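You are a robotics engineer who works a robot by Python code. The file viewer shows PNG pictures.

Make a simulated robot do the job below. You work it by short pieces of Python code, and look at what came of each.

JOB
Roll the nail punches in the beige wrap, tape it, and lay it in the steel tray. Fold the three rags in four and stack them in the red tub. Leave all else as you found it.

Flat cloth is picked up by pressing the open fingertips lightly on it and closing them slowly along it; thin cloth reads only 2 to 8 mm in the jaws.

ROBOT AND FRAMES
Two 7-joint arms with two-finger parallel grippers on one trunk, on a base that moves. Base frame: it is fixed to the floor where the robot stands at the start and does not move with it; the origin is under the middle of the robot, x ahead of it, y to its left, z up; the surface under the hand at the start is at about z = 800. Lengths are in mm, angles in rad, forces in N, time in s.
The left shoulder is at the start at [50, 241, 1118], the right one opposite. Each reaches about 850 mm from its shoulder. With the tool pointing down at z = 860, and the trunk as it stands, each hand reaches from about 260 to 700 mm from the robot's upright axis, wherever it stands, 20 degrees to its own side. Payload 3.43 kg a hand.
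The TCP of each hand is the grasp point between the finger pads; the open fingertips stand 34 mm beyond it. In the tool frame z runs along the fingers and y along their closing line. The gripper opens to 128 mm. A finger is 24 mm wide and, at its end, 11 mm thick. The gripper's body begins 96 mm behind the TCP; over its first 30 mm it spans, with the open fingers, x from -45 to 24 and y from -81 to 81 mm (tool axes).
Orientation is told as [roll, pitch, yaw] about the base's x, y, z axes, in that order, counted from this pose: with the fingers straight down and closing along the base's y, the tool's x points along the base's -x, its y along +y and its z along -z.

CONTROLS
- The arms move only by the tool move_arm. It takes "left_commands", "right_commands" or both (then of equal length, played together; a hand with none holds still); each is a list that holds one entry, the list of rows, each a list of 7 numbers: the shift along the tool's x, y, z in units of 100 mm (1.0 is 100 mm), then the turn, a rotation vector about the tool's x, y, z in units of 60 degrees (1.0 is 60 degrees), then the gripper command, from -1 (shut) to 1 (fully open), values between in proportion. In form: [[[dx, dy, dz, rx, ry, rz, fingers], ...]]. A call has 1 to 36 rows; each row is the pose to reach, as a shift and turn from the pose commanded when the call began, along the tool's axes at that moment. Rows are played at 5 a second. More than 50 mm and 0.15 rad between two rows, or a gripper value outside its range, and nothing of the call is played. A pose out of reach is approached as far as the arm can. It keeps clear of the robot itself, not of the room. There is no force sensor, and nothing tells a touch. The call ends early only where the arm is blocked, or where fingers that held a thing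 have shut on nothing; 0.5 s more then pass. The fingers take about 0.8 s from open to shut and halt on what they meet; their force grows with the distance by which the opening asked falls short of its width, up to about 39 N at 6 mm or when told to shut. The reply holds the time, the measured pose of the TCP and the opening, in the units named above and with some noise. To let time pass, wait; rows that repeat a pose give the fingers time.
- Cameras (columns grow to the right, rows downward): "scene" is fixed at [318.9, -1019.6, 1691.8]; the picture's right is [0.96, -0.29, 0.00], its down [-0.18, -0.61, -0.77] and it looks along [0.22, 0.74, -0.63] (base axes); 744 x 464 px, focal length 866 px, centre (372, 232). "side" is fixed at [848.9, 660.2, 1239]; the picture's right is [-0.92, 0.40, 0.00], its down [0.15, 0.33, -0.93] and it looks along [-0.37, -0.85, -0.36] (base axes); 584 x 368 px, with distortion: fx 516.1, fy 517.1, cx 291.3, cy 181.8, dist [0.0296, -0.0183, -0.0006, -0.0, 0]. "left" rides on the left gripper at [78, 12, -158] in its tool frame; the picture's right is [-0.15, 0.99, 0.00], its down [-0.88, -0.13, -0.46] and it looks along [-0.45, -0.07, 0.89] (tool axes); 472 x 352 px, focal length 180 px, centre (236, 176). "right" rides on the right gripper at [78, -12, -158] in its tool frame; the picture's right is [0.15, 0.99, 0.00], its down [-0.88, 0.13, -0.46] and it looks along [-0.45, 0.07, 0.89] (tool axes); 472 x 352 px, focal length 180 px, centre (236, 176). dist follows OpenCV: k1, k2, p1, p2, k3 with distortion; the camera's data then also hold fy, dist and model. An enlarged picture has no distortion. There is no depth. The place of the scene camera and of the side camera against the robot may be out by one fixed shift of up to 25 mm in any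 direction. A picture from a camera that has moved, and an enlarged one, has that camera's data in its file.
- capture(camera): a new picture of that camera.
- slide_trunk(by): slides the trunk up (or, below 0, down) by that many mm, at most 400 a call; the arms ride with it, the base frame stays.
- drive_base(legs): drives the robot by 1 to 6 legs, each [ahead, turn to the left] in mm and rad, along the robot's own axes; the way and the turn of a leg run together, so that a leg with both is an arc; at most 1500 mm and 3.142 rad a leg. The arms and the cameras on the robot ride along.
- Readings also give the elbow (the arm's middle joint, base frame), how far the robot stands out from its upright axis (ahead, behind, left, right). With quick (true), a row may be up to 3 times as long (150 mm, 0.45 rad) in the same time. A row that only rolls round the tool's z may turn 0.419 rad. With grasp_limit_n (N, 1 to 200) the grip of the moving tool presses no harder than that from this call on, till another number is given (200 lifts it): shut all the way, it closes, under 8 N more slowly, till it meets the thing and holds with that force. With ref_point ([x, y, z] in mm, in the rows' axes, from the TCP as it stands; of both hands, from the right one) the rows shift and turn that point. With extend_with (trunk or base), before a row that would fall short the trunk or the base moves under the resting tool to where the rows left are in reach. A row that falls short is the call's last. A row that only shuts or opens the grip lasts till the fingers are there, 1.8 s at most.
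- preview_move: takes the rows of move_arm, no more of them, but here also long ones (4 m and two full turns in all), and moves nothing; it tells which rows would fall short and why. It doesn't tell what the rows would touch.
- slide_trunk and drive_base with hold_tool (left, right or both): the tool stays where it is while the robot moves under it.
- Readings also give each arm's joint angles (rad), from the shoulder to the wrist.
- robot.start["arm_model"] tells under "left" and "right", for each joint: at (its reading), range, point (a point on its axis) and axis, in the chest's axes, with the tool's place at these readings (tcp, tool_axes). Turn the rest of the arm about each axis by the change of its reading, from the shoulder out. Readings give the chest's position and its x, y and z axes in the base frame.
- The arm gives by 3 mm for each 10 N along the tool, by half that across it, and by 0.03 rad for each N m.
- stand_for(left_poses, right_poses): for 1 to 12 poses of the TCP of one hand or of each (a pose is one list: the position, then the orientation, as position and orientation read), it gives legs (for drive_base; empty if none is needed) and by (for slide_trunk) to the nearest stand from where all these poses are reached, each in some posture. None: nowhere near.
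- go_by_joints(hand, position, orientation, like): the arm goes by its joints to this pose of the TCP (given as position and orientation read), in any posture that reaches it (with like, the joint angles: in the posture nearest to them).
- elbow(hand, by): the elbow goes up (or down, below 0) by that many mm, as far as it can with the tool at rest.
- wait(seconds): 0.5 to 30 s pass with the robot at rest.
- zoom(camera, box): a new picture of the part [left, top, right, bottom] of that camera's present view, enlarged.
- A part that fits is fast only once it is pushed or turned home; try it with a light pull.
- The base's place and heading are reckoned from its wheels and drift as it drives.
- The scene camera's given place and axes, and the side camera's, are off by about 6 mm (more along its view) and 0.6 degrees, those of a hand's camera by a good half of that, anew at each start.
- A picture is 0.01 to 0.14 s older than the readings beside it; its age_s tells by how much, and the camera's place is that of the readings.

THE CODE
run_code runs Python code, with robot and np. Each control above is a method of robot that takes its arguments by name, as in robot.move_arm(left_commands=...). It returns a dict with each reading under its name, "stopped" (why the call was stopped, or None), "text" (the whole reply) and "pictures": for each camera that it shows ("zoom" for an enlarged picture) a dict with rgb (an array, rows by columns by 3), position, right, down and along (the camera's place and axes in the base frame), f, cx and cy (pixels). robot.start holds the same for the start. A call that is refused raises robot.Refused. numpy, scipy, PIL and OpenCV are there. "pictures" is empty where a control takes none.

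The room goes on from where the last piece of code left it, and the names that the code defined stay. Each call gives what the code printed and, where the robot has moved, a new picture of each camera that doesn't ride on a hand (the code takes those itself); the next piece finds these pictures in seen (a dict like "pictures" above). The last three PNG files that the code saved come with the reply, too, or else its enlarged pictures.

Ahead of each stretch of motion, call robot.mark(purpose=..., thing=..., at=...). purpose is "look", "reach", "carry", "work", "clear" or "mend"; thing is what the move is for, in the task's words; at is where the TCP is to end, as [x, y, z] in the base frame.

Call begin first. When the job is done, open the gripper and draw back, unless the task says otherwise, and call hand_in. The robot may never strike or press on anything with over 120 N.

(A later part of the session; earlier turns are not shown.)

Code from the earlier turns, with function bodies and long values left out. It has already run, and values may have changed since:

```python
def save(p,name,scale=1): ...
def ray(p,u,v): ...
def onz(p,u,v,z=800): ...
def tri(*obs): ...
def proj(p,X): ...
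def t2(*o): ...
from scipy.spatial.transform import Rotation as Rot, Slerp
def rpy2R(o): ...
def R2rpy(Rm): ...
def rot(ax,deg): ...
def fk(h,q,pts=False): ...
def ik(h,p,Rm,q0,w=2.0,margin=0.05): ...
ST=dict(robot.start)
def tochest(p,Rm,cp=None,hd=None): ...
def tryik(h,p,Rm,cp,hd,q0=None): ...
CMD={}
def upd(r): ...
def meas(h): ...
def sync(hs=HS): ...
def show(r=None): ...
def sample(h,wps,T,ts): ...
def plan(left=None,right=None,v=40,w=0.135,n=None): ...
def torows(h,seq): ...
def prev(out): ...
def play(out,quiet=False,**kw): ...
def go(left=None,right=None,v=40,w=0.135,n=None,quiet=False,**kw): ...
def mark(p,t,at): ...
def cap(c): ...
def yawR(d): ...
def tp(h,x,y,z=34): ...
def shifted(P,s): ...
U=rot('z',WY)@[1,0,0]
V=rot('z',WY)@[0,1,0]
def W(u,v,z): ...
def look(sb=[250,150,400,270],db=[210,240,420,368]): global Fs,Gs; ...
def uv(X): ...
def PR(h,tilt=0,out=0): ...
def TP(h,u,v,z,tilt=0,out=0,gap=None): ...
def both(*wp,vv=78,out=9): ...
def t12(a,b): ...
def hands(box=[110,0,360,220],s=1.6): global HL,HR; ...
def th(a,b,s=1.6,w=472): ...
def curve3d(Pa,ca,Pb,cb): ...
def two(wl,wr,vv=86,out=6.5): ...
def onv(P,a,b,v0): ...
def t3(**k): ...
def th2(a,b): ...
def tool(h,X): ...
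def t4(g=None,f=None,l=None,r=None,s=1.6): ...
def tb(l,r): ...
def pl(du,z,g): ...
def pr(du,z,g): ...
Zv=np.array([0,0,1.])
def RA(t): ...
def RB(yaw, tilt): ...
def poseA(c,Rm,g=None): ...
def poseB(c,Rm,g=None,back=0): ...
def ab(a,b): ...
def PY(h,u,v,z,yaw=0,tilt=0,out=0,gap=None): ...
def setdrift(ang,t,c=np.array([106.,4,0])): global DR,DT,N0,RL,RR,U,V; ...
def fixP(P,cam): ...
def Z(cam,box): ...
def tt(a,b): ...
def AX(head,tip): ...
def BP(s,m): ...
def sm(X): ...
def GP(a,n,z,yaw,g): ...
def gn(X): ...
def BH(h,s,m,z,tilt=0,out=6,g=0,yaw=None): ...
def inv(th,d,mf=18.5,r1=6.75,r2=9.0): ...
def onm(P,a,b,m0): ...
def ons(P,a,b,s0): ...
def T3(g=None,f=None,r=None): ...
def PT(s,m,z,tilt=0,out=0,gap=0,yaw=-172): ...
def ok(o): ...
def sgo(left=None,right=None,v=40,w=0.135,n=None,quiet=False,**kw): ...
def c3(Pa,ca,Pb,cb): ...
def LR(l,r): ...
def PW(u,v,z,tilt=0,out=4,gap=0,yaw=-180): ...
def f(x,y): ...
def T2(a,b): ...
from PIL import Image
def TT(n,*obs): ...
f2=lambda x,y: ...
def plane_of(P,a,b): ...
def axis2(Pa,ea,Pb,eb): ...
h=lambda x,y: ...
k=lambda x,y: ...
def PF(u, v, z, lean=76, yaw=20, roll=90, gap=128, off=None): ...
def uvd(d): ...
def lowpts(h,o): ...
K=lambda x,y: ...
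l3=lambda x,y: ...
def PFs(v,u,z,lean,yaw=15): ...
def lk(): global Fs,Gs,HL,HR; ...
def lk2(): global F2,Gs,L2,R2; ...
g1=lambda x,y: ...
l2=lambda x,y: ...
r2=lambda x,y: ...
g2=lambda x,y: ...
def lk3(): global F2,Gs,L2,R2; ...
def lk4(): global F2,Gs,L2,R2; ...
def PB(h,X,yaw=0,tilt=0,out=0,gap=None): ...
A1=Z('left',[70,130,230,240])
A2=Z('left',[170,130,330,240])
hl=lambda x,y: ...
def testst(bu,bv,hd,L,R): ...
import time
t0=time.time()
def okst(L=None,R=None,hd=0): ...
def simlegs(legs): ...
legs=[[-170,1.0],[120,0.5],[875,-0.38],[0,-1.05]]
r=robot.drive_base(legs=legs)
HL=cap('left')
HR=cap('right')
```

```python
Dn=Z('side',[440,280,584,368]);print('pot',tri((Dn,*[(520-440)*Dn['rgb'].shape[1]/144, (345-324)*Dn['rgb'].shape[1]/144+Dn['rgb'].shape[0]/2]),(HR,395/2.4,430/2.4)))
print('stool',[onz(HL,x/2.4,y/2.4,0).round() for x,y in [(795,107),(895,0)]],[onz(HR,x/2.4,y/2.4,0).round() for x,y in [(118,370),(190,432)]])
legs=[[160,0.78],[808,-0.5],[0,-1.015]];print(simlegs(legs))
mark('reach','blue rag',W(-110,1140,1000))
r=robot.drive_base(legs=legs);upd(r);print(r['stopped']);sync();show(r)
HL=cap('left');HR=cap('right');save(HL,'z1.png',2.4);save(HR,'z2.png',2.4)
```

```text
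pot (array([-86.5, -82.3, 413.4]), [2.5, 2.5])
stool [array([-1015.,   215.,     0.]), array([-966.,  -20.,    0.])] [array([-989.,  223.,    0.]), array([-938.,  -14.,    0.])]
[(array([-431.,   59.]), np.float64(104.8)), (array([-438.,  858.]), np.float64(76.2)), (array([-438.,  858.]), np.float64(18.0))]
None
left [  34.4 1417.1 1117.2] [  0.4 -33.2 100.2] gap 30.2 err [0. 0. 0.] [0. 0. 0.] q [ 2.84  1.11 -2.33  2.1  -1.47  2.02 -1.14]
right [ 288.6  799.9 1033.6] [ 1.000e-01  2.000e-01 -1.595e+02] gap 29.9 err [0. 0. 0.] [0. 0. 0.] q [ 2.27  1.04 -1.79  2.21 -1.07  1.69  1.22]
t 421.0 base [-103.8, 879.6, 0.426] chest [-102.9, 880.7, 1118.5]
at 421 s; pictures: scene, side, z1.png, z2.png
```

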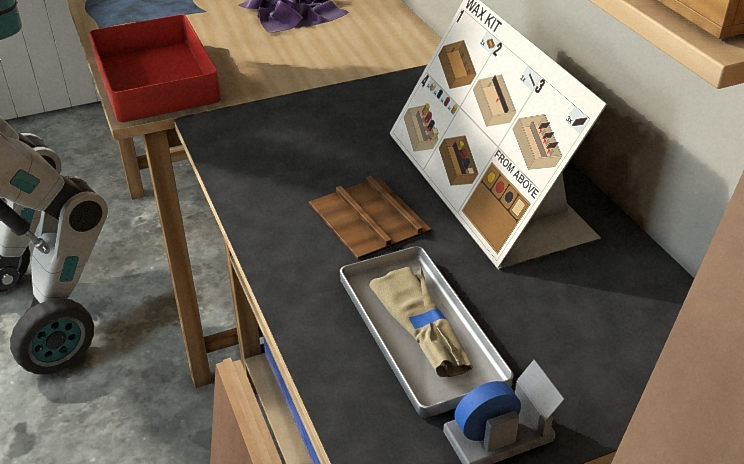

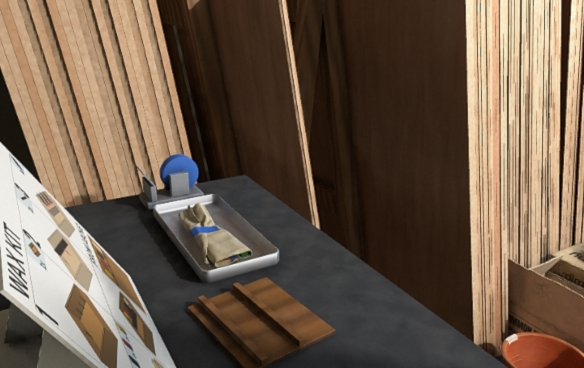

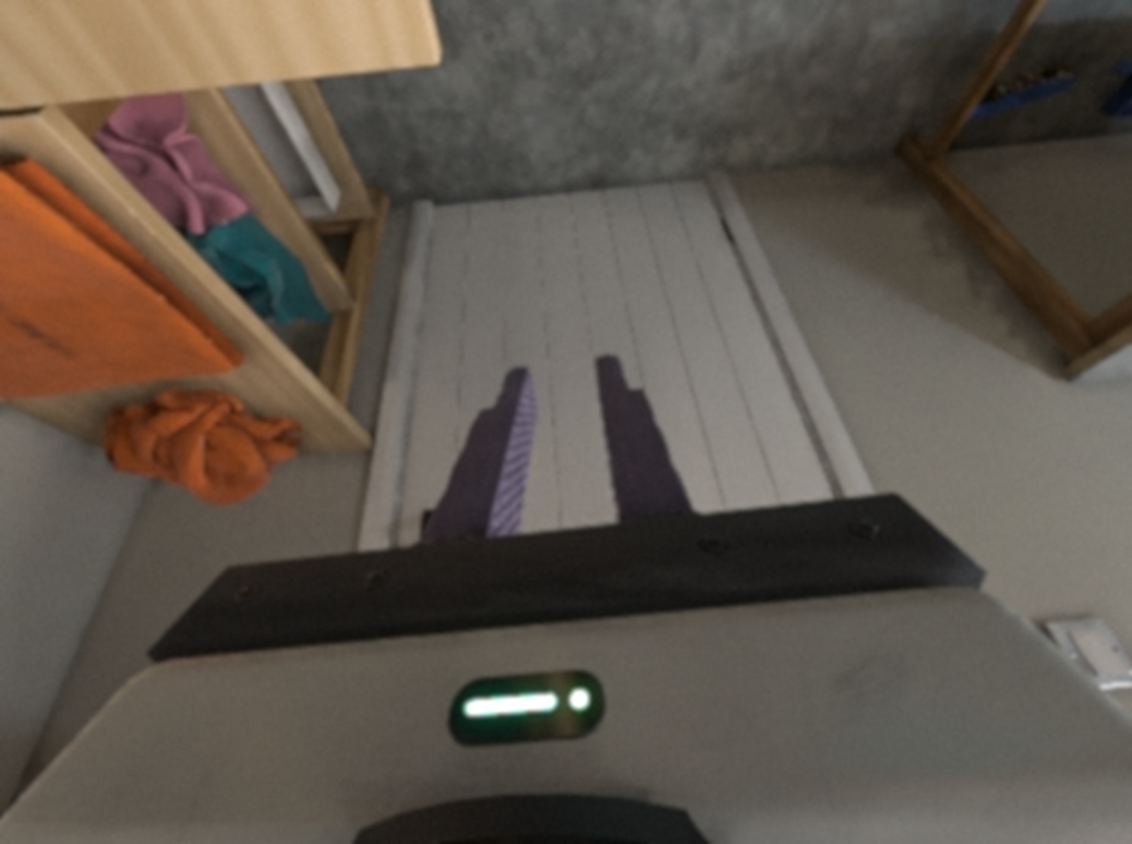

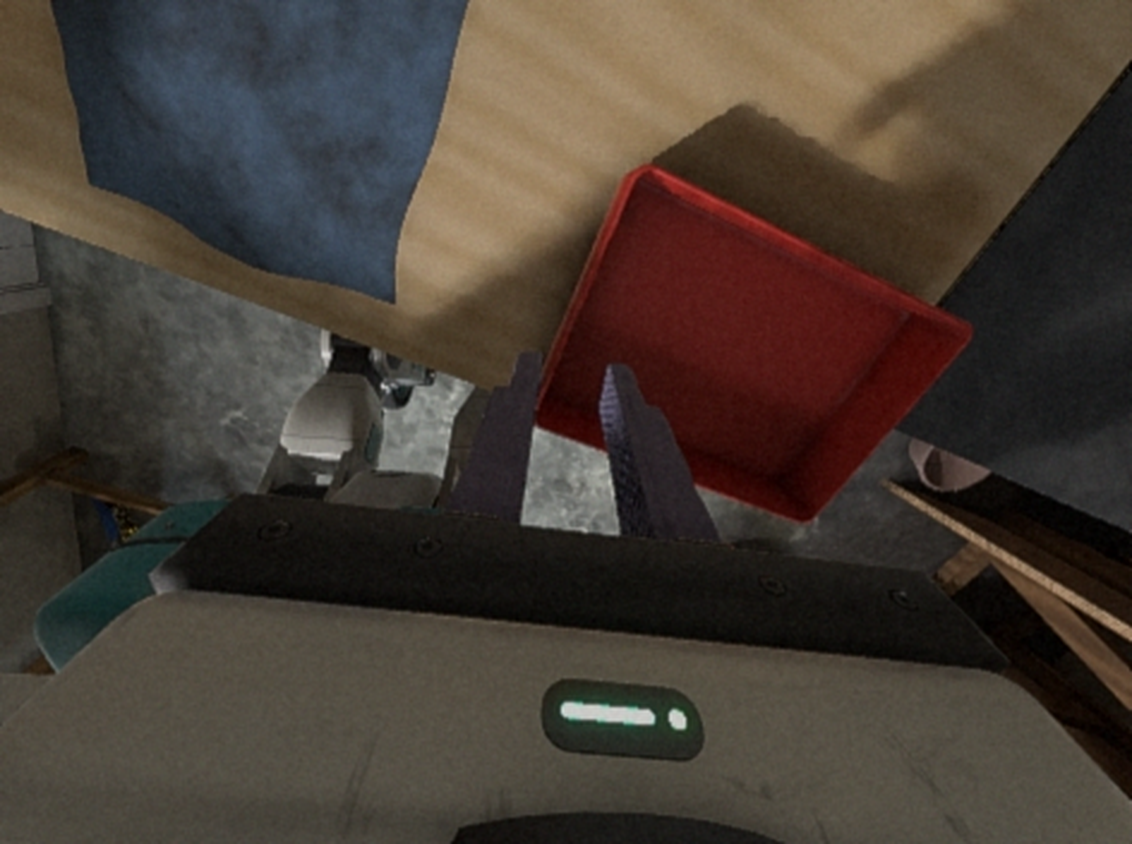

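```python
hr=lambda x,y:(HR,x/2.4,y/2.4)
for p in [(395,303),(90,184)]: print('blue',uv(onz(HR,p[0]/2.4,p[1]/2.4,801)).round())
for p in [(643,163),(975,328),(806,523),(532,425)]: print('tub',uv(onz(HR,p[0]/2.4,p[1]/2.4,864)).round())
for p in [(0,211),(480,386)]: print('edge',uv(onz(HR,p[0]/2.4,p[1]/2.4,800)).round())
print('end',uv(onz(HL,440/2.4,65/2.4,800)),uv(onz(HL,0,108/2.4,800)),'base',uv(np.r_[ST['robot x, y, heading'][:2],0]))
HR0=HR
Lh=PY('left',105,1125,950,0,0,6,17);Rh=PY('right',105,900,950,0,0,6,17)
o=plan(left=[Lh],right=[Rh],v=45);print(ok(o),len(o['left']))
```

```text
blue [-146.  893.  801.]
blue [-149. 1136.  801.]
tub [ 29. 747. 864.]
tub [ 33. 461. 864.]
tub [-175.  461.  864.]
tub [-180.  744.  864.]
edge [-200. 1205.  800.]
edge [-192.  799.  800.]
end [-207.8 1387.5  800. ] [ 128.6 1390.2  800. ] base [-467.2  872.6    0. ]
(True, 'every row is in reach') 11
at 421 s; pictures: scene, side
```

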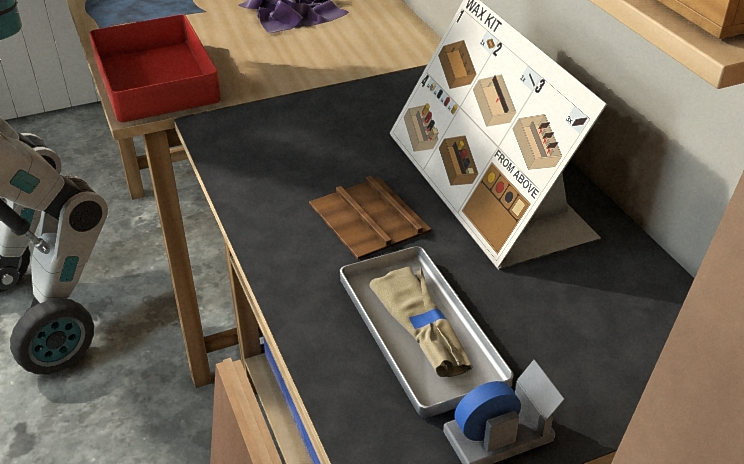

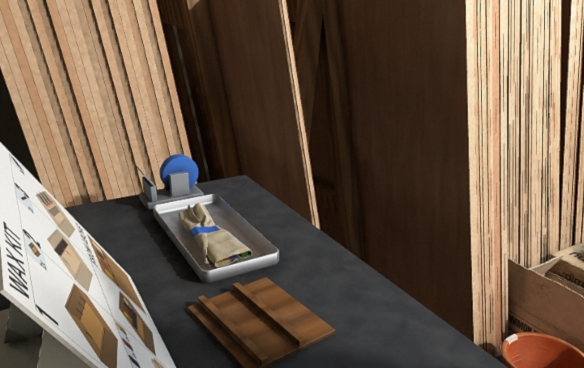

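```python
Lh=PY('left',75,1122,945,0,0,6,17);Rh=PY('right',75,905,945,0,0,6,17)
mark('reach','blue rag',Lh[0])
sgo(left=[Lh],right=[Rh],v=45)
def both(s=2.4):
    global HL,HR
    HL=cap('left');HR=cap('right');save(HL,'z1.png',s);save(HR,'z2.png',s)
both()
```

```text
left [ 410.3 1184.5  978.9] [ 0.1  5.9 95.7] gap 17.6 err [-0.1 -0.9  0.1] [ 0.1  0.1 -0.1] q [ 1.88  0.08 -1.93  0.77 -1.02  1.54 -1.27]
right [432.4 962.8 978.6] [ -0.3   5.8 -84.5] gap 15.8 err [-0.4  0.4 -0.2] [-0.2  0.3 -0.2] q [ 1.88  0.57 -1.73  1.47 -1.27  1.52 -0.35]
t 424.1 base [-103.8, 879.6, 0.424] chest [-103.0, 880.9, 1117.6]
at 424 s; pictures: scene, side, z1.png, z2.png
```

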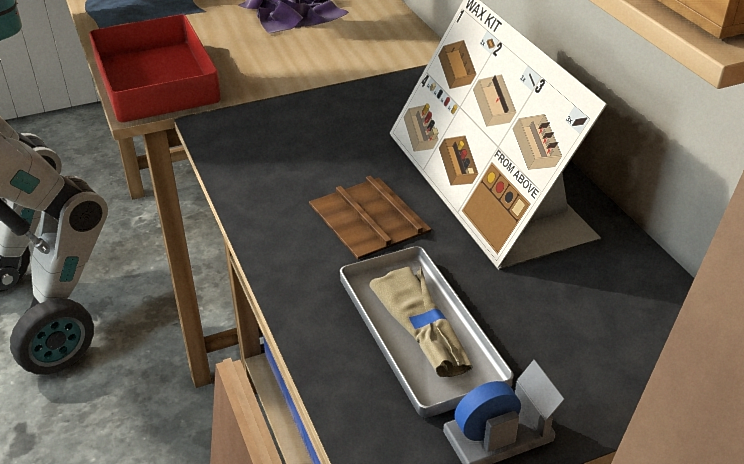

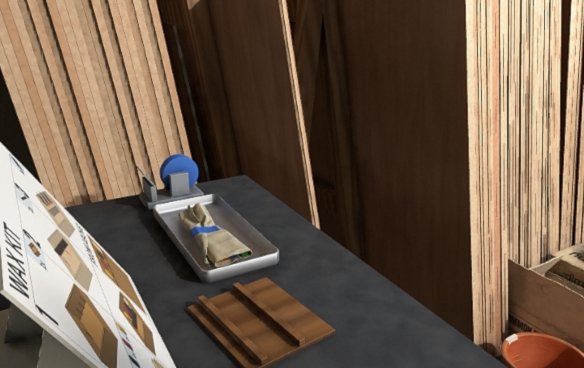

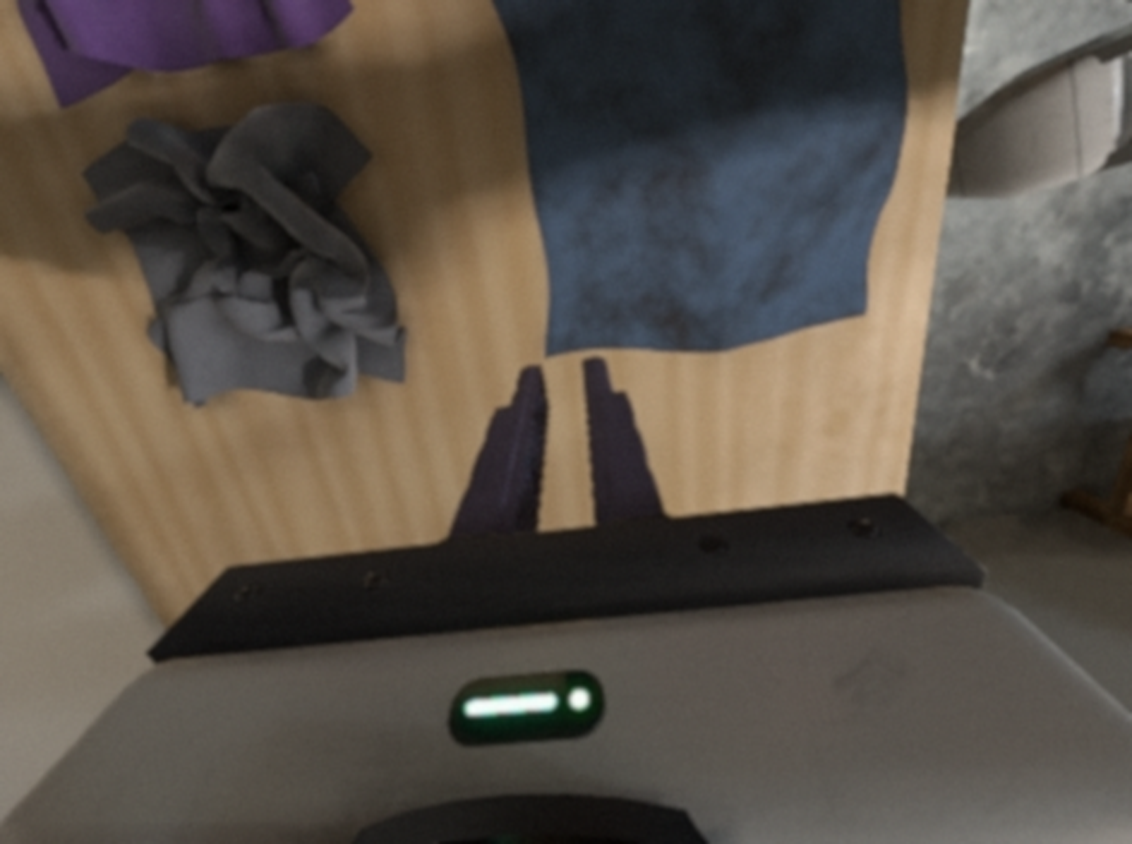

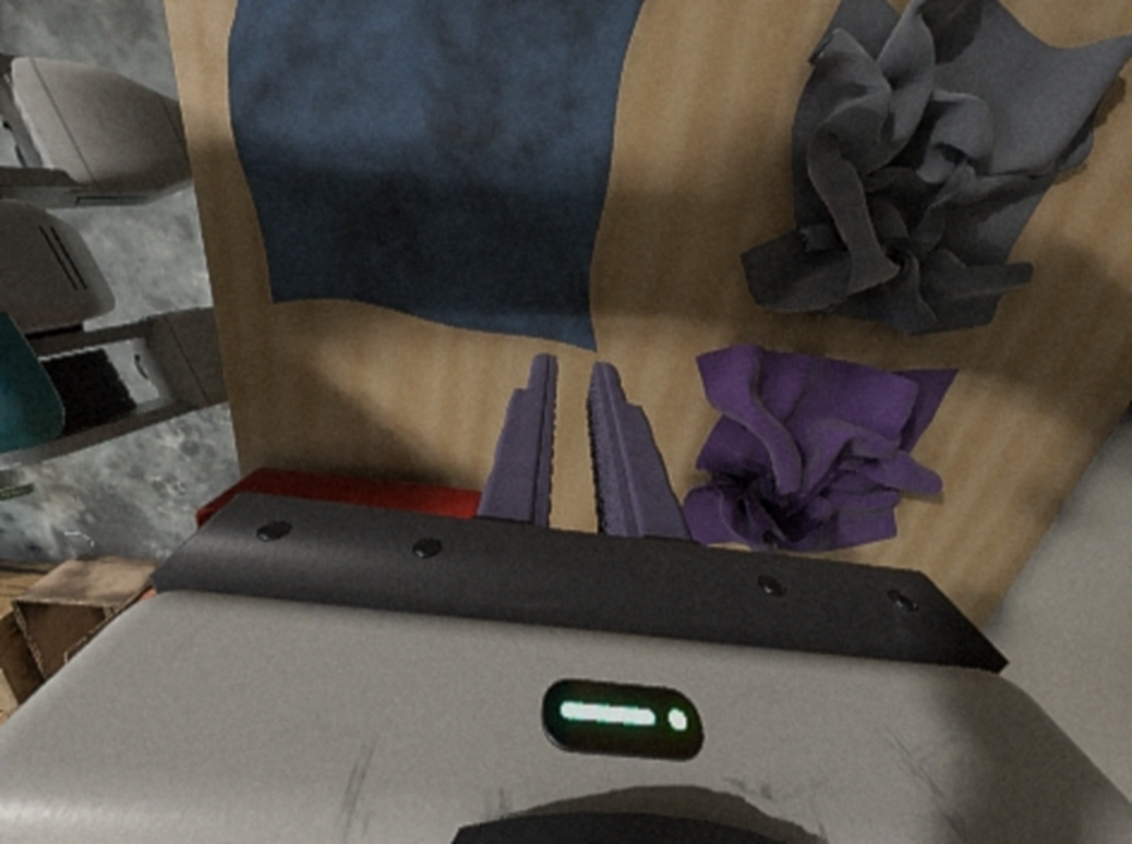

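```python
import cv2
def topdown(P,u0,u1,v0,v1,z=801,s=2.0):
    # image: up = +u, left = +v
    us=np.arange(u1,u0,-1/s);vs=np.arange(v1,v0,-1/s);VV,UU=np.meshgrid(vs,us)
    X=W(0,0,z)[None,None,:]+UU[...,None]*U+VV[...,None]*V-np.array(P['position'])
    d=X@np.array(P['along']);mx=P['cx']+P['f']*(X@np.array(P['right']))/d;my=P['cy']+P['f']*(X@np.array(P['down']))/d
    return cv2.remap(np.ascontiguousarray(P['rgb']),(mx-0.5).astype('f4'),(my-0.5).astype('f4'),cv2.INTER_CUBIC)
def grid(im,u0,u1,v0,v1,s=2.0,step=50):
    im=im.copy()
    for u in range(int(np.ceil(u0/step))*step,int(u1),step):
        y=int(round((u1-u)*s));cv2.line(im,(0,y),(14,y),(255,255,0),1);cv2.putText(im,str(u),(16,y+4),0,0.4,(255,255,0),1)
        for v in range(int(np.ceil(v0/step))*step,int(v1),step):
            x=int(round((v1-v)*s));cv2.drawMarker(im,(x,y),(255,255,0),cv2.MARKER_CROSS,5,1)
    for v in range(int(np.ceil(v0/step))*step,int(v1),step):
        x=int(round((v1-v)*s));cv2.putText(im,str(v),(x-14,12),0,0.4,(255,255,0),1)
    return im
def bright(a,g=0.7): return (255*(a/255.)**g).astype('u1')
B1=Z('left',[200,0,400,160]);B2=Z('right',[85,0,285,160])
box=(-200,140,860,1180)
Image.fromarray(np.hstack([grid(bright(topdown(B1,*box)),*box),grid(bright(topdown(B2,*box)),*box)])).save('z1.png')
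hl=lambda x,y:(HL,x/2.4,y/2.4);hr=lambda x,y:(HR,x/2.4,y/2.4);h0=lambda x,y:(HR0,x/2.4,y/2.4)
TT('near R',hr(273,303),h0(395,303));TT('near L',hl(865,314),h0(90,184))
TT('purple c',hl(62,107),hr(958,369));TT('grey c',hl(373,156),hr(741,255))
for P,p in [(HL,(546,357)),(HL,(865,314)),(HR,(597,351)),(HR,(273,303))]: print(uv(onz(P,p[0]/2.4,p[1]/2.4,801.5)))
```

```text
near R [-148.8  894.9  798.8] [2.5, 2.5]
near L [-151.2 1137.8  801.2] [2.5, 2.5]
purple c [390.8 923.2 805.3] [2.9, 2.9]
grey c [193.  981.2 803. ] [2.5, 2.5]
[  94.9 1137.2  801.5]
[-153.8 1138.8  801.5]
[102.3 895.1 801.5]
[-149.7  896.5  801.5]
at 424 s; pictures: z1.png
```

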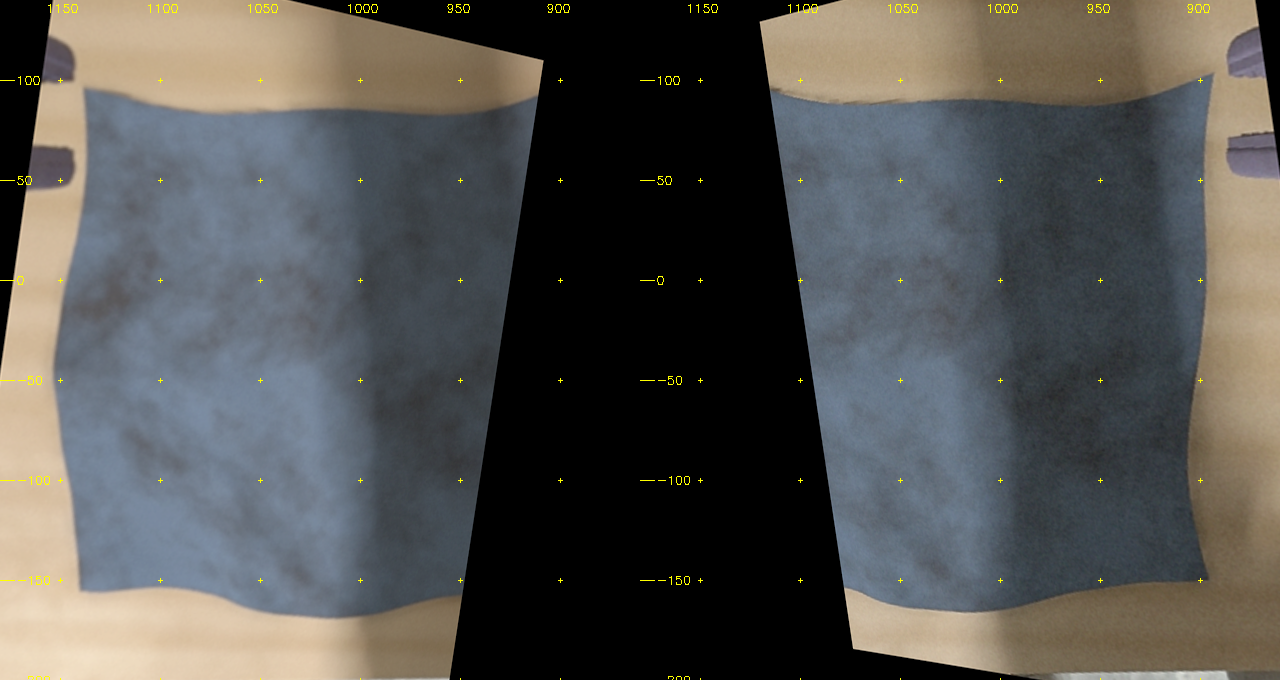

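```python
Lh=PY('left',81,1119,822,0,0,6,17);Rh=PY('right',82,914,822,0,0,6,17)
mark('reach','blue rag',Lh[0])
sgo(left=[Lh],right=[Rh],v=30)
def close2(box=[170,60,310,200],s=1.6):
    global HL,HR
    HL=Z('left',box);HR=Z('right',box)
    a=bright(HL['rgb'],0.85);b=bright(HR['rgb'],0.7);Image.fromarray(np.hstack([a,b])).resize((int(2*a.shape[1]*s),int(a.shape[0]*s))).save('z3.png')
close2()
def fing(im,h,box,s):
    p,Rm=meas(h);g=ST[h+'_finger_gap']/2
    for sg in (-1,1):
        q=[uv(p+Rm@np.array([x,sg*y,34])) for x,y in [(-12,g),(12,g),(12,g+11),(-12,g+11)]]
        cv2.polylines(im,[np.array([[(box[3]-a[1])*s,(box[1]-a[0])*s] for a in q]).round().astype('i4')],True,(0,255,0),1)
    return im
def td2(bl,br,s=5,z=801.3,step=10,name='z1.png'):
    ims=[]
    for h,P,b in (('left',HL,bl),('right',HR,br)):
        ims.append(fing(grid(bright(topdown(P,*b,z=z,s=s)),*b,s=s,step=step),h,b,s))
    Image.fromarray(np.hstack(ims)).save(name)
td2((30,130,1060,1170),(30,130,865,975),s=6)
```

```text
left [ 416.9 1182.6  855.7] [ 0.1  5.9 95.8] gap 17.6 err [ 0.2 -0.4 -0.1] [0.1 0.1 0.1] q [ 1.69  0.07 -2.01  0.78 -1.07  1.33 -1.28]
right [438.6 971.7 855.2] [ -0.4   5.8 -84.5] gap 15.8 err [-0.3 -0.4 -0.6] [-0.3  0.4 -0.2] q [ 1.67  0.54 -1.81  1.46 -1.42  1.3  -0.35]
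t 425.6 base [-103.8, 879.6, 0.424] chest [-102.9, 880.8, 1118.0]
at 426 s; pictures: scene, side, z3.png, z1.png
```

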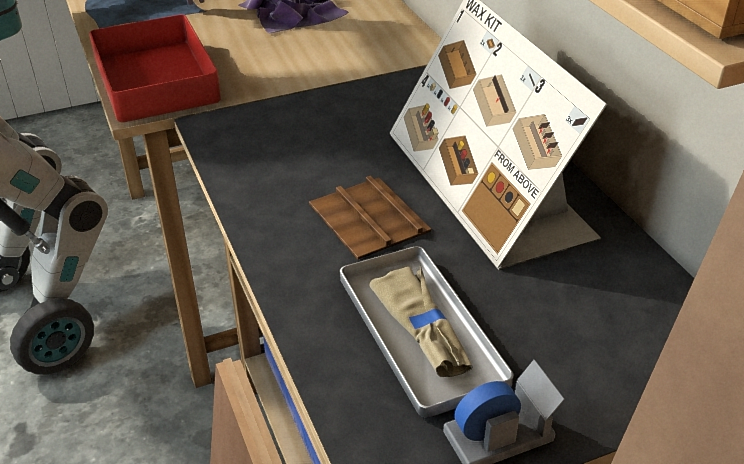

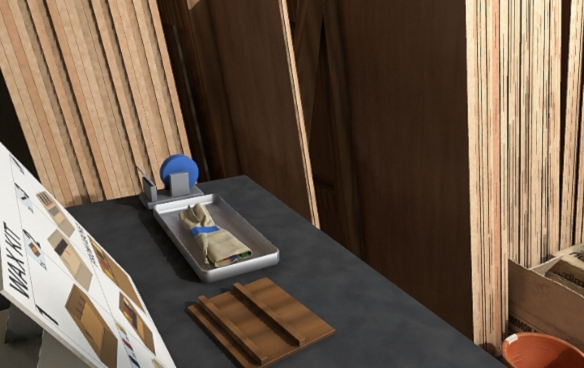

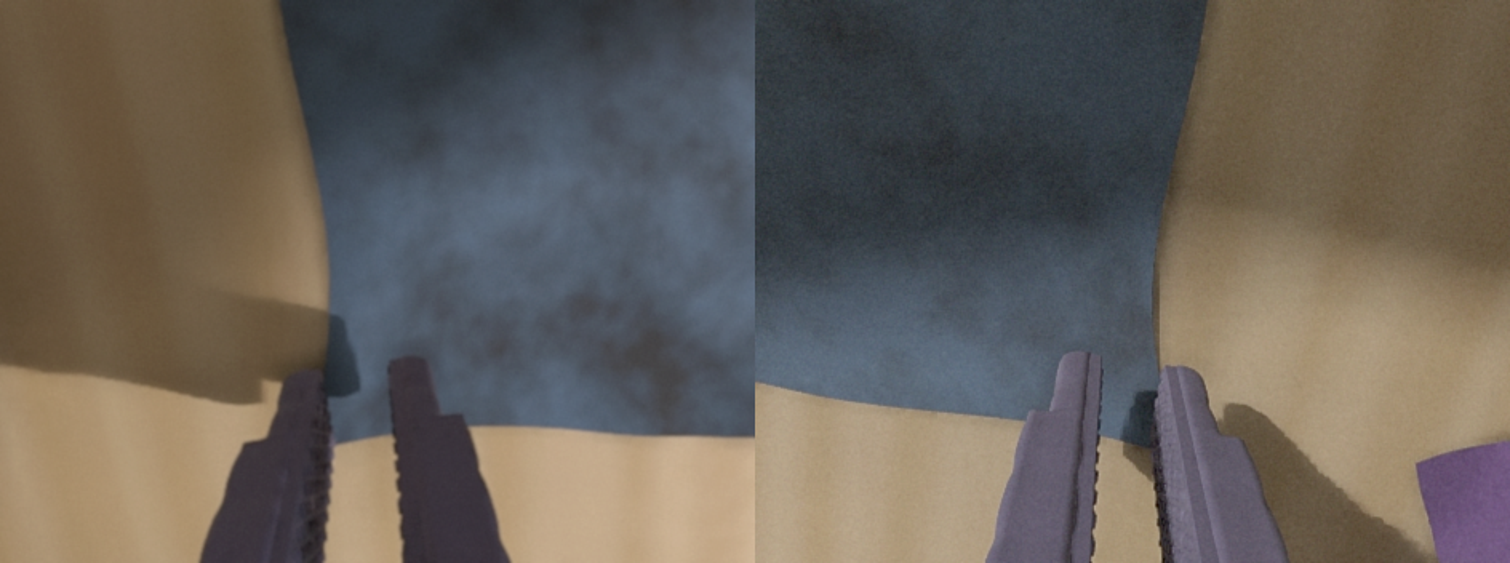

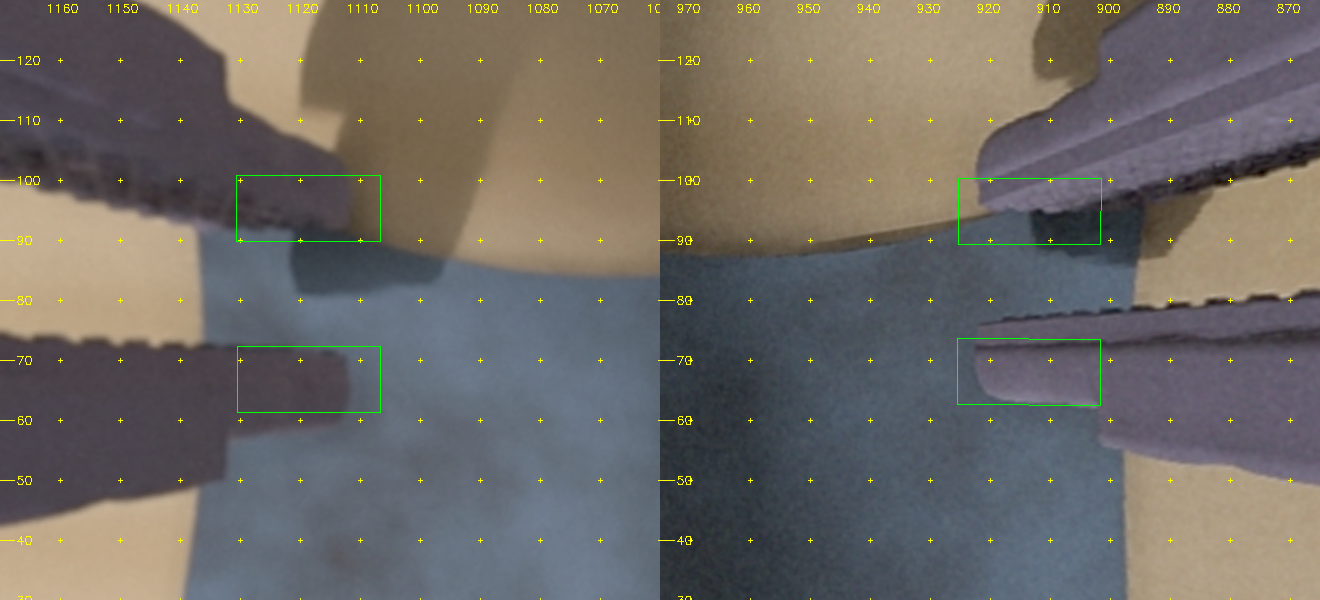

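```python
Lp=PY('left',81,1119,801.1,0,0,6,17);Rp=PY('right',83,914,801.1,0,0,6,17)
mark('reach','blue rag',Lp[0])
sgo(left=[PY('left',81,1119,806,0,0,6,17),Lp],right=[PY('right',83,914,806,0,0,6,17),Rp],v=[16,2.6])
close2()
```

```text
left [ 416.8 1182.5  836.6] [ 0.   5.9 95.8] gap 16.6 err [ 0.1 -0.5  1.7] [0.1 0.  0.1] q [ 1.65  0.06 -2.02  0.77 -1.09  1.3  -1.28]
right [440.1 972.1 836.6] [ -0.2   5.9 -84.5] gap 15.8 err [ 0.2 -0.1  1.7] [-0.1  0.2 -0.2] q [ 1.64  0.54 -1.82  1.45 -1.45  1.27 -0.35]
t 426.7 base [-103.8, 879.6, 0.424] chest [-103.3, 880.7, 1118.0]
at 427 s; pictures: scene, side, z3.png
```

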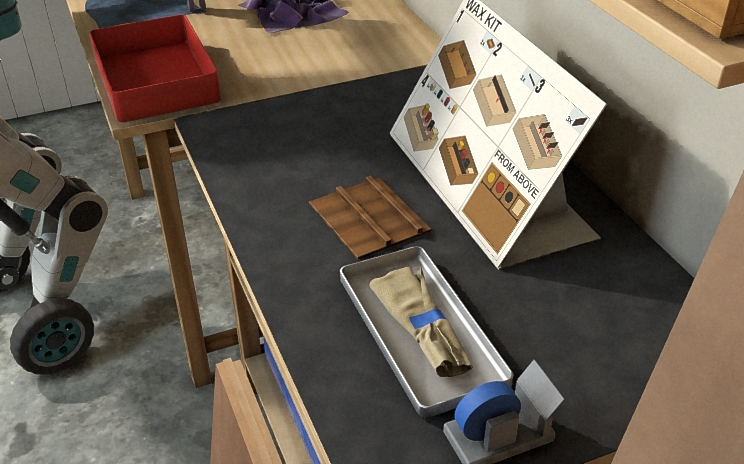

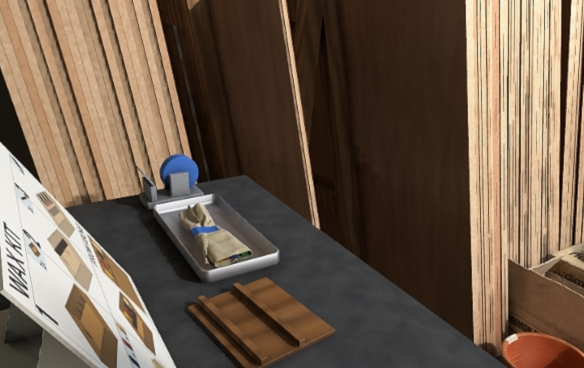

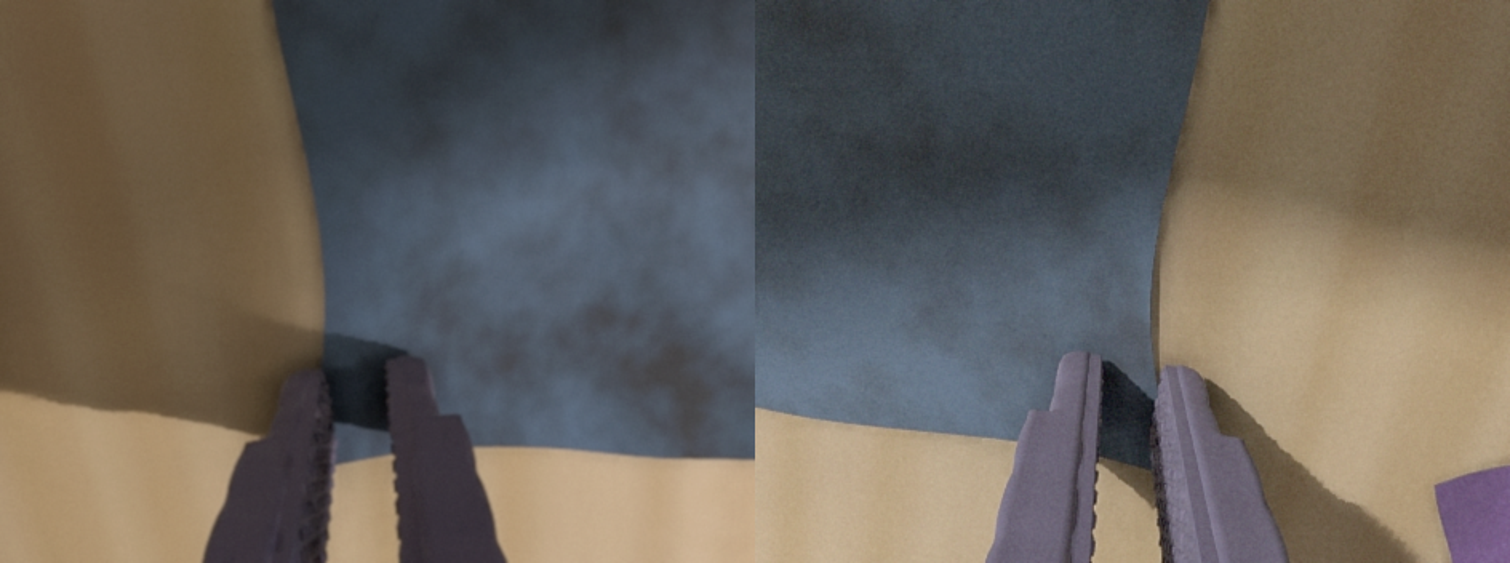

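```python
def pinch(dirs,g0=17,lim=22,dz=0.0):
    wp={}
    for h,d in dirs.items():
        p,Rm=CMD[h];d=np.array(d,float);e=np.array([0,0,dz])
        wp[h]=[(p+d*(g0-12)/2,Rm,12),(p+d*(g0-2)/2+e,Rm,0),(p+d*(g0-2)/2+e,Rm,0)]
    o=plan(wp.get('left'),wp.get('right'),v=40,n=[2,4,1]);return play(o,grasp_limit_n=lim)
mark('reach','blue rag',CMD['left'][0])
pinch({'left':-U,'right':-U},dz=0.4)
close2()
```

```text
left [ 408.9 1182.2  836.9] [-0.2  6.3 95.7] gap 1.4 err [-0.3 -0.1  1.6] [-0.3 -0.2 -0. ] q [ 1.67  0.1  -2.02  0.85 -1.09  1.28 -1.25]
right [432.5 971.9 836.7] [  0.4   6.2 -84.3] gap 0.0 err [0.1 0.5 1.4] [ 0.2 -0.4 -0.1] q [ 1.64  0.55 -1.82  1.5  -1.47  1.26 -0.32]
t 428.9 base [-103.8, 879.6, 0.424] chest [-103.2, 880.7, 1118.0]
at 429 s; pictures: scene, side, z3.png
```

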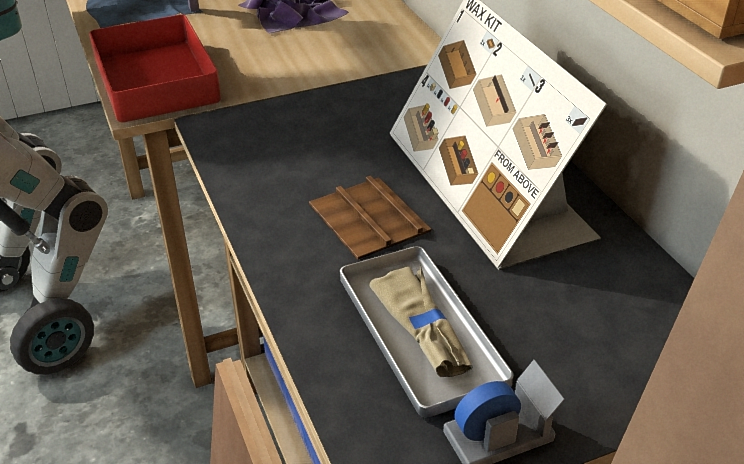

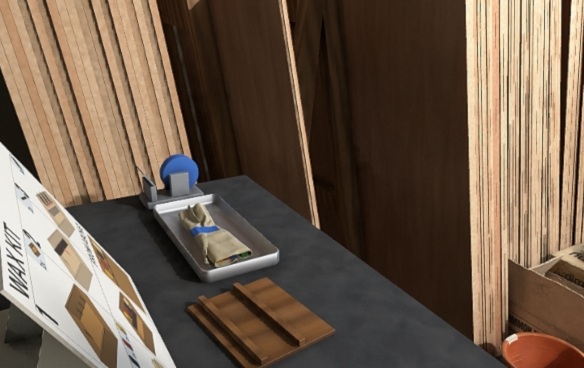

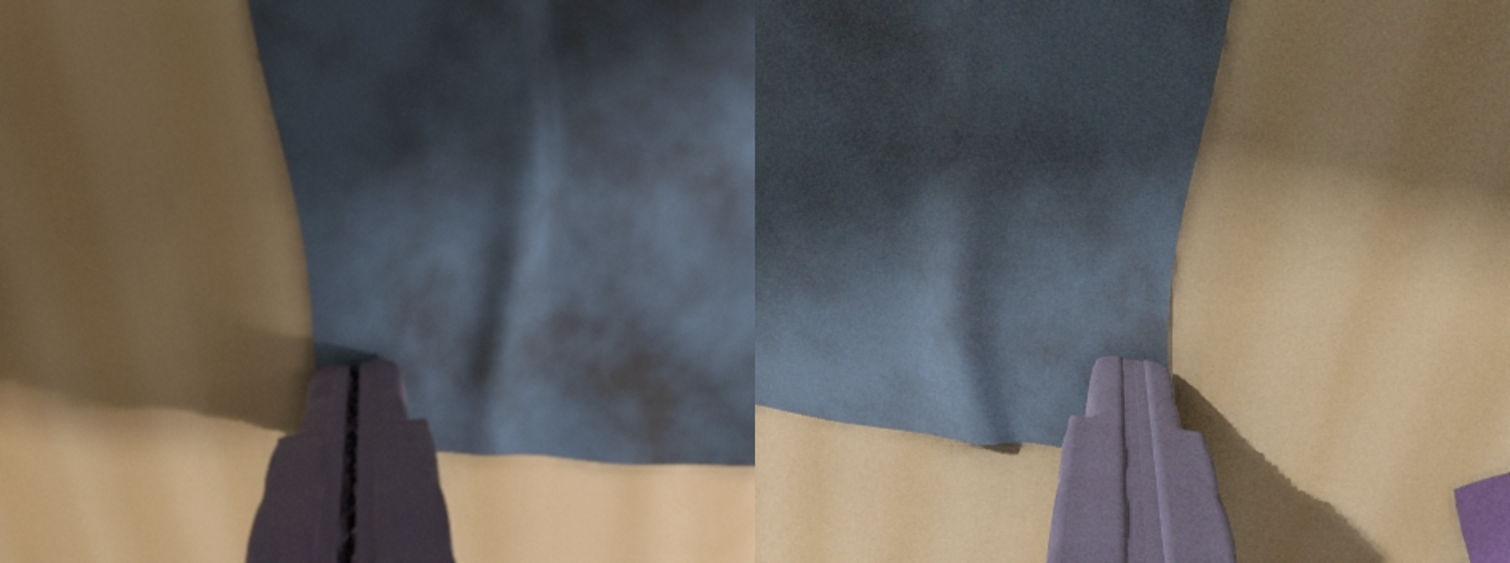

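```python
Lu=PY('left',70,1119,812,0,0,6,32);Ru=PY('right',72,914,812,0,0,6,32)
mark('mend','blue rag',Lu[0])
sgo(left=[PY('left',73,1119,809,0,0,6,14),Lu],right=[PY('right',75,914,809,0,0,6,14),Ru],n=[1,2],grasp_limit_n=200)
close2();td2((20,120,1060,1170),(20,120,865,975),s=6)
```

```text
left [ 405.4 1182.1  846.6] [-0.2  6.3 95.7] gap 31.7 err [-0.3  0.2  0.8] [-0.3 -0.2 -0. ] q [ 1.69  0.12 -2.01  0.89 -1.09  1.28 -1.23]
right [428.9 971.3 846. ] [ -0.2   5.9 -84.4] gap 32.0 err [-0.   0.2  0.2] [-0.1  0.2 -0.1] q [ 1.66  0.55 -1.81  1.51 -1.45  1.28 -0.31]
t 429.8 base [-103.8, 879.6, 0.424] chest [-103.1, 880.9, 1118.0]
at 430 s; pictures: scene, side, z3.png, z1.png
```

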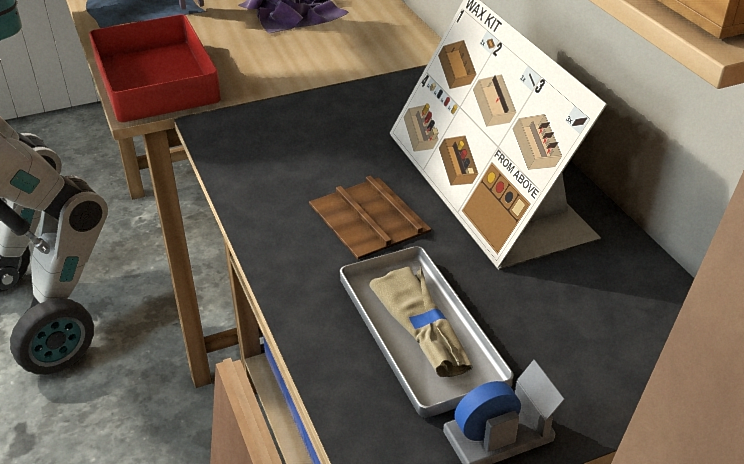

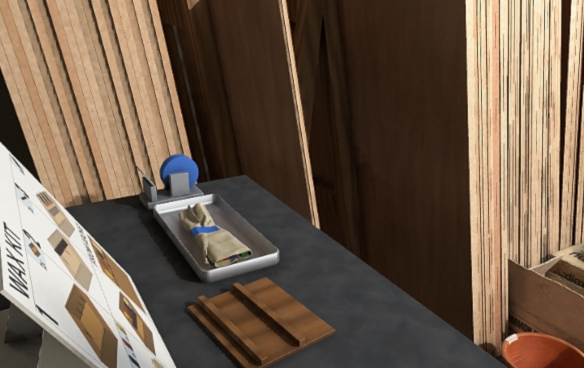

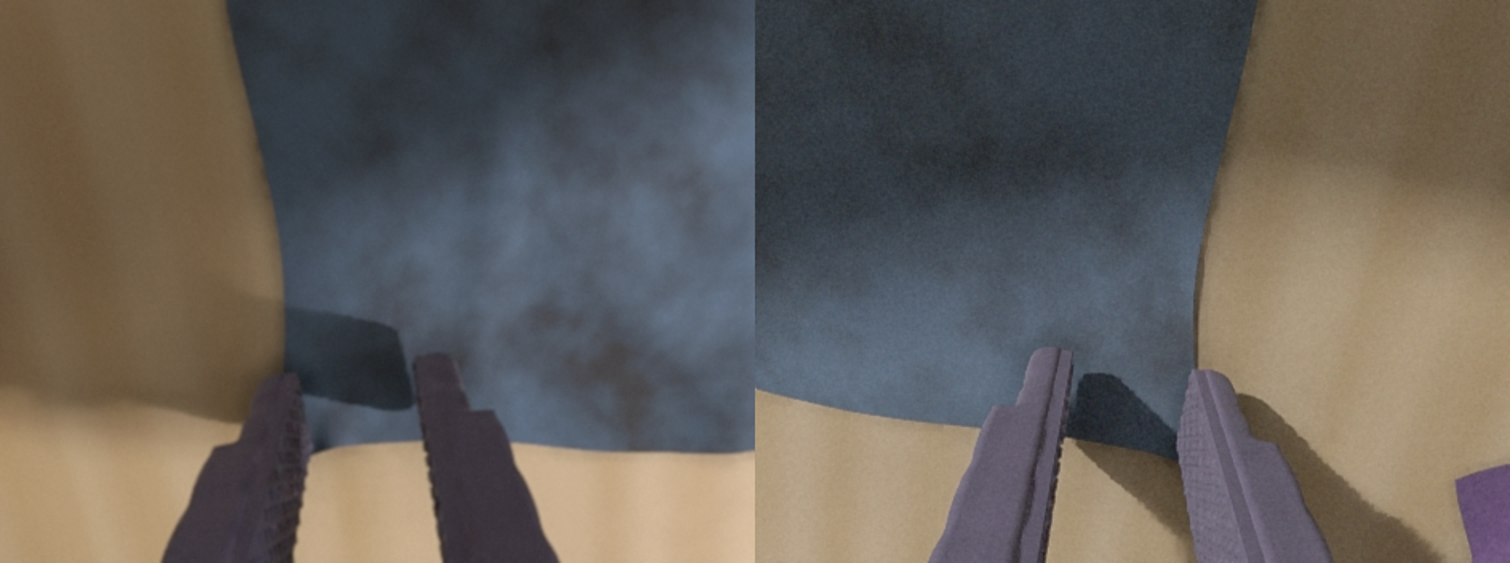

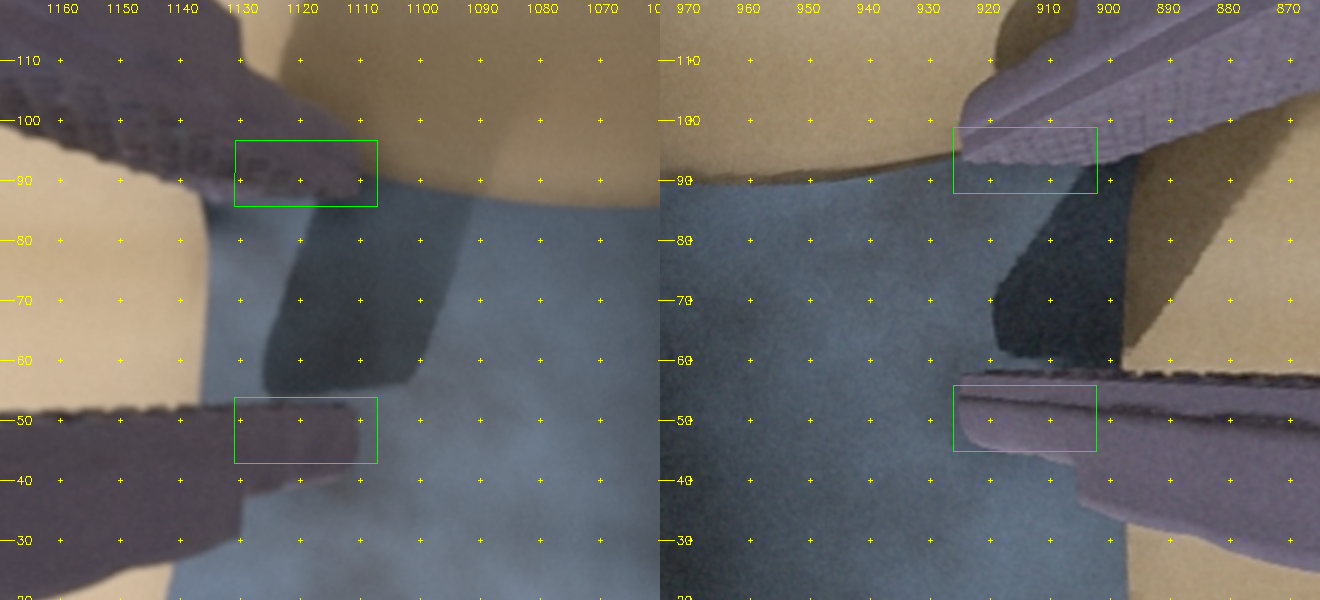

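```python
Lp=PY('left',70,1121,801.0,0,0,3.5,32);Rp=PY('right',72,911,801.0,0,0,3.5,32)
mark('reach','blue rag',Lp[0])
sgo(left=[Lp],right=[Rp],v=4)
def shut(hs,gaps=(26,20,14,0,0),lim=22):
    wp={h:[(CMD[h][0],CMD[h][1],g) for g in gaps] for h in hs}
    return play(plan(wp.get('left'),wp.get('right')),grasp_limit_n=lim)
shut(['left','right'])
close2()
```

```text
left [ 406.2 1182.   836.3] [ 0.1  3.8 95.8] gap 31.7 err [ 0.5 -0.4  1.4] [-0.3  0.1  0.1] q [ 1.68  0.09 -2.04  0.87 -1.12  1.28 -1.22]
right [428.7 969.8 836.2] [  0.1   3.5 -84.4] gap 32.0 err [-0.4  0.2  1.3] [ 0.  -0.1 -0.1] q [ 1.65  0.52 -1.83  1.49 -1.47  1.3  -0.3 ]
t 430.9 base [-103.8, 879.6, 0.424] chest [-103.2, 880.8, 1118.1]
left [ 405.  1181.5  837.3] [-0.3  3.5 95.8] gap 2.5 err [-0.7 -0.9  2.4] [ 0.  -0.3  0.1] q [ 1.69  0.1  -2.04  0.9  -1.12  1.27 -1.2 ]
right [428.9 969.6 836.2] [  0.3   3.5 -84.4] gap 2.2 err [-0.2  0.   1.3] [ 0.  -0.3 -0.1] q [ 1.65  0.52 -1.83  1.49 -1.47  1.3  -0.3 ]
t 433.8 base [-103.8, 879.6, 0.424] chest [-103.5, 880.6, 1118.0]
at 434 s; pictures: scene, side, z3.png
```

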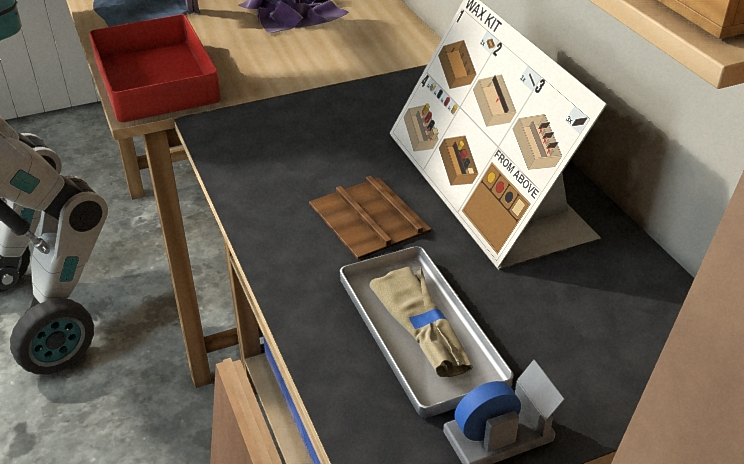

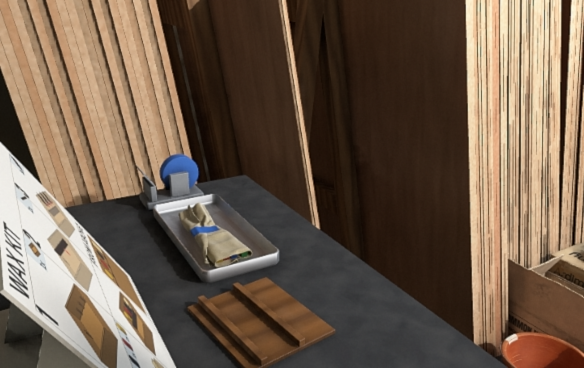

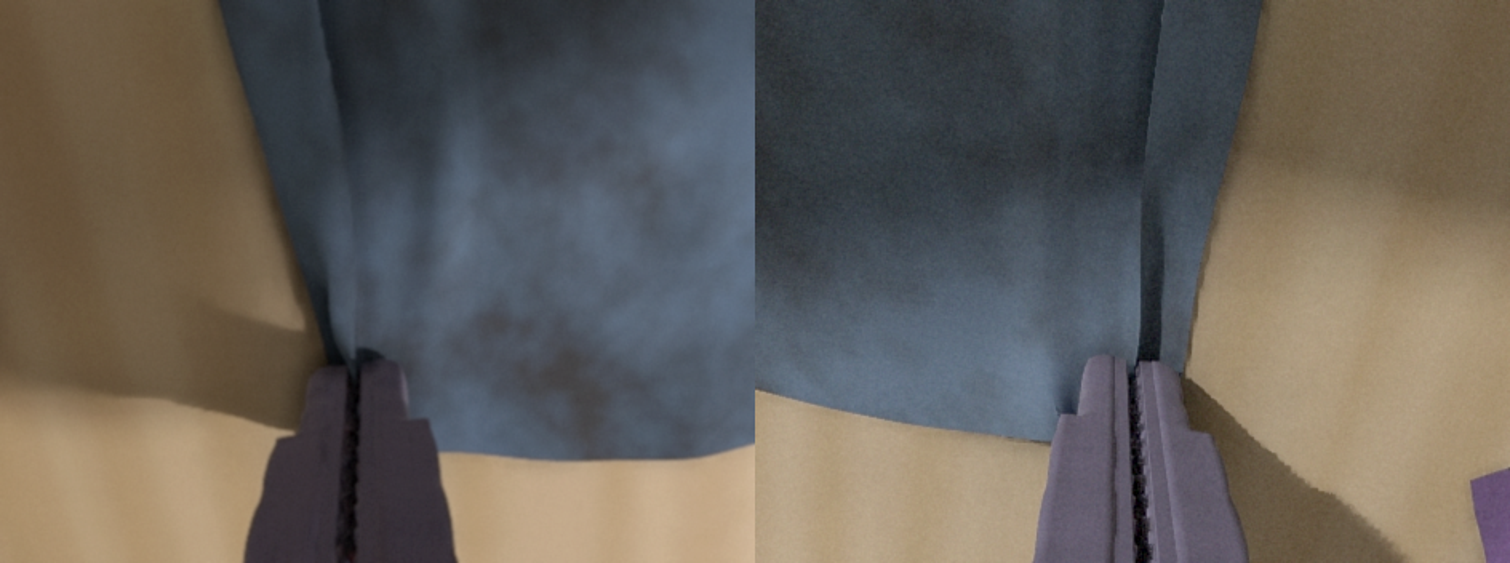

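```python
def LR(u,z,t,vl=1120.5,vr=911.5,du=2,o=3.5,g=0): return PY('left',u,vl,z,0,t,o,g),PY('right',u+du,vr,z,0,t,o,g)
pts=[LR(64,828,0),LR(32,864,-6),LR(-20,877,-14)]
mark('work','blue rag',pts[-1][0][0])
sgo(left=[p[0] for p in pts],right=[p[1] for p in pts],v=[14,20,20])
HL=Z('left',[170,0,430,200]);HR=Z('right',[50,0,310,200])
close2([140,0,400,200]) if False else None
td2((-190,110,1000,1180),(-190,110,860,1040),s=2.5,step=50)
Image.fromarray(np.hstack([bright(HL['rgb'],.85),bright(HR['rgb'])])).resize((1510,563)).save('z2.png')
```

```text
left [ 308.  1171.9  910.1] [-13.8   3.3  95.2] gap 2.5 err [-0.  -0.2  0.2] [0.1 0.2 0.3] q [ 2.05  0.49 -2.12  1.79 -1.35  1.   -0.72]
right [331.  959.6 909.6] [ 14.    3.5 -83.6] gap 2.2 err [-0.3 -0.6 -0.3] [ 0.1  0.1 -0.2] q [ 1.88  0.57 -1.84  2.06 -1.65  1.36  0.24]
t 435.9 base [-103.8, 879.6, 0.424] chest [-102.7, 880.8, 1119.4]
at 436 s; pictures: scene, side, z1.png, z2.png
```

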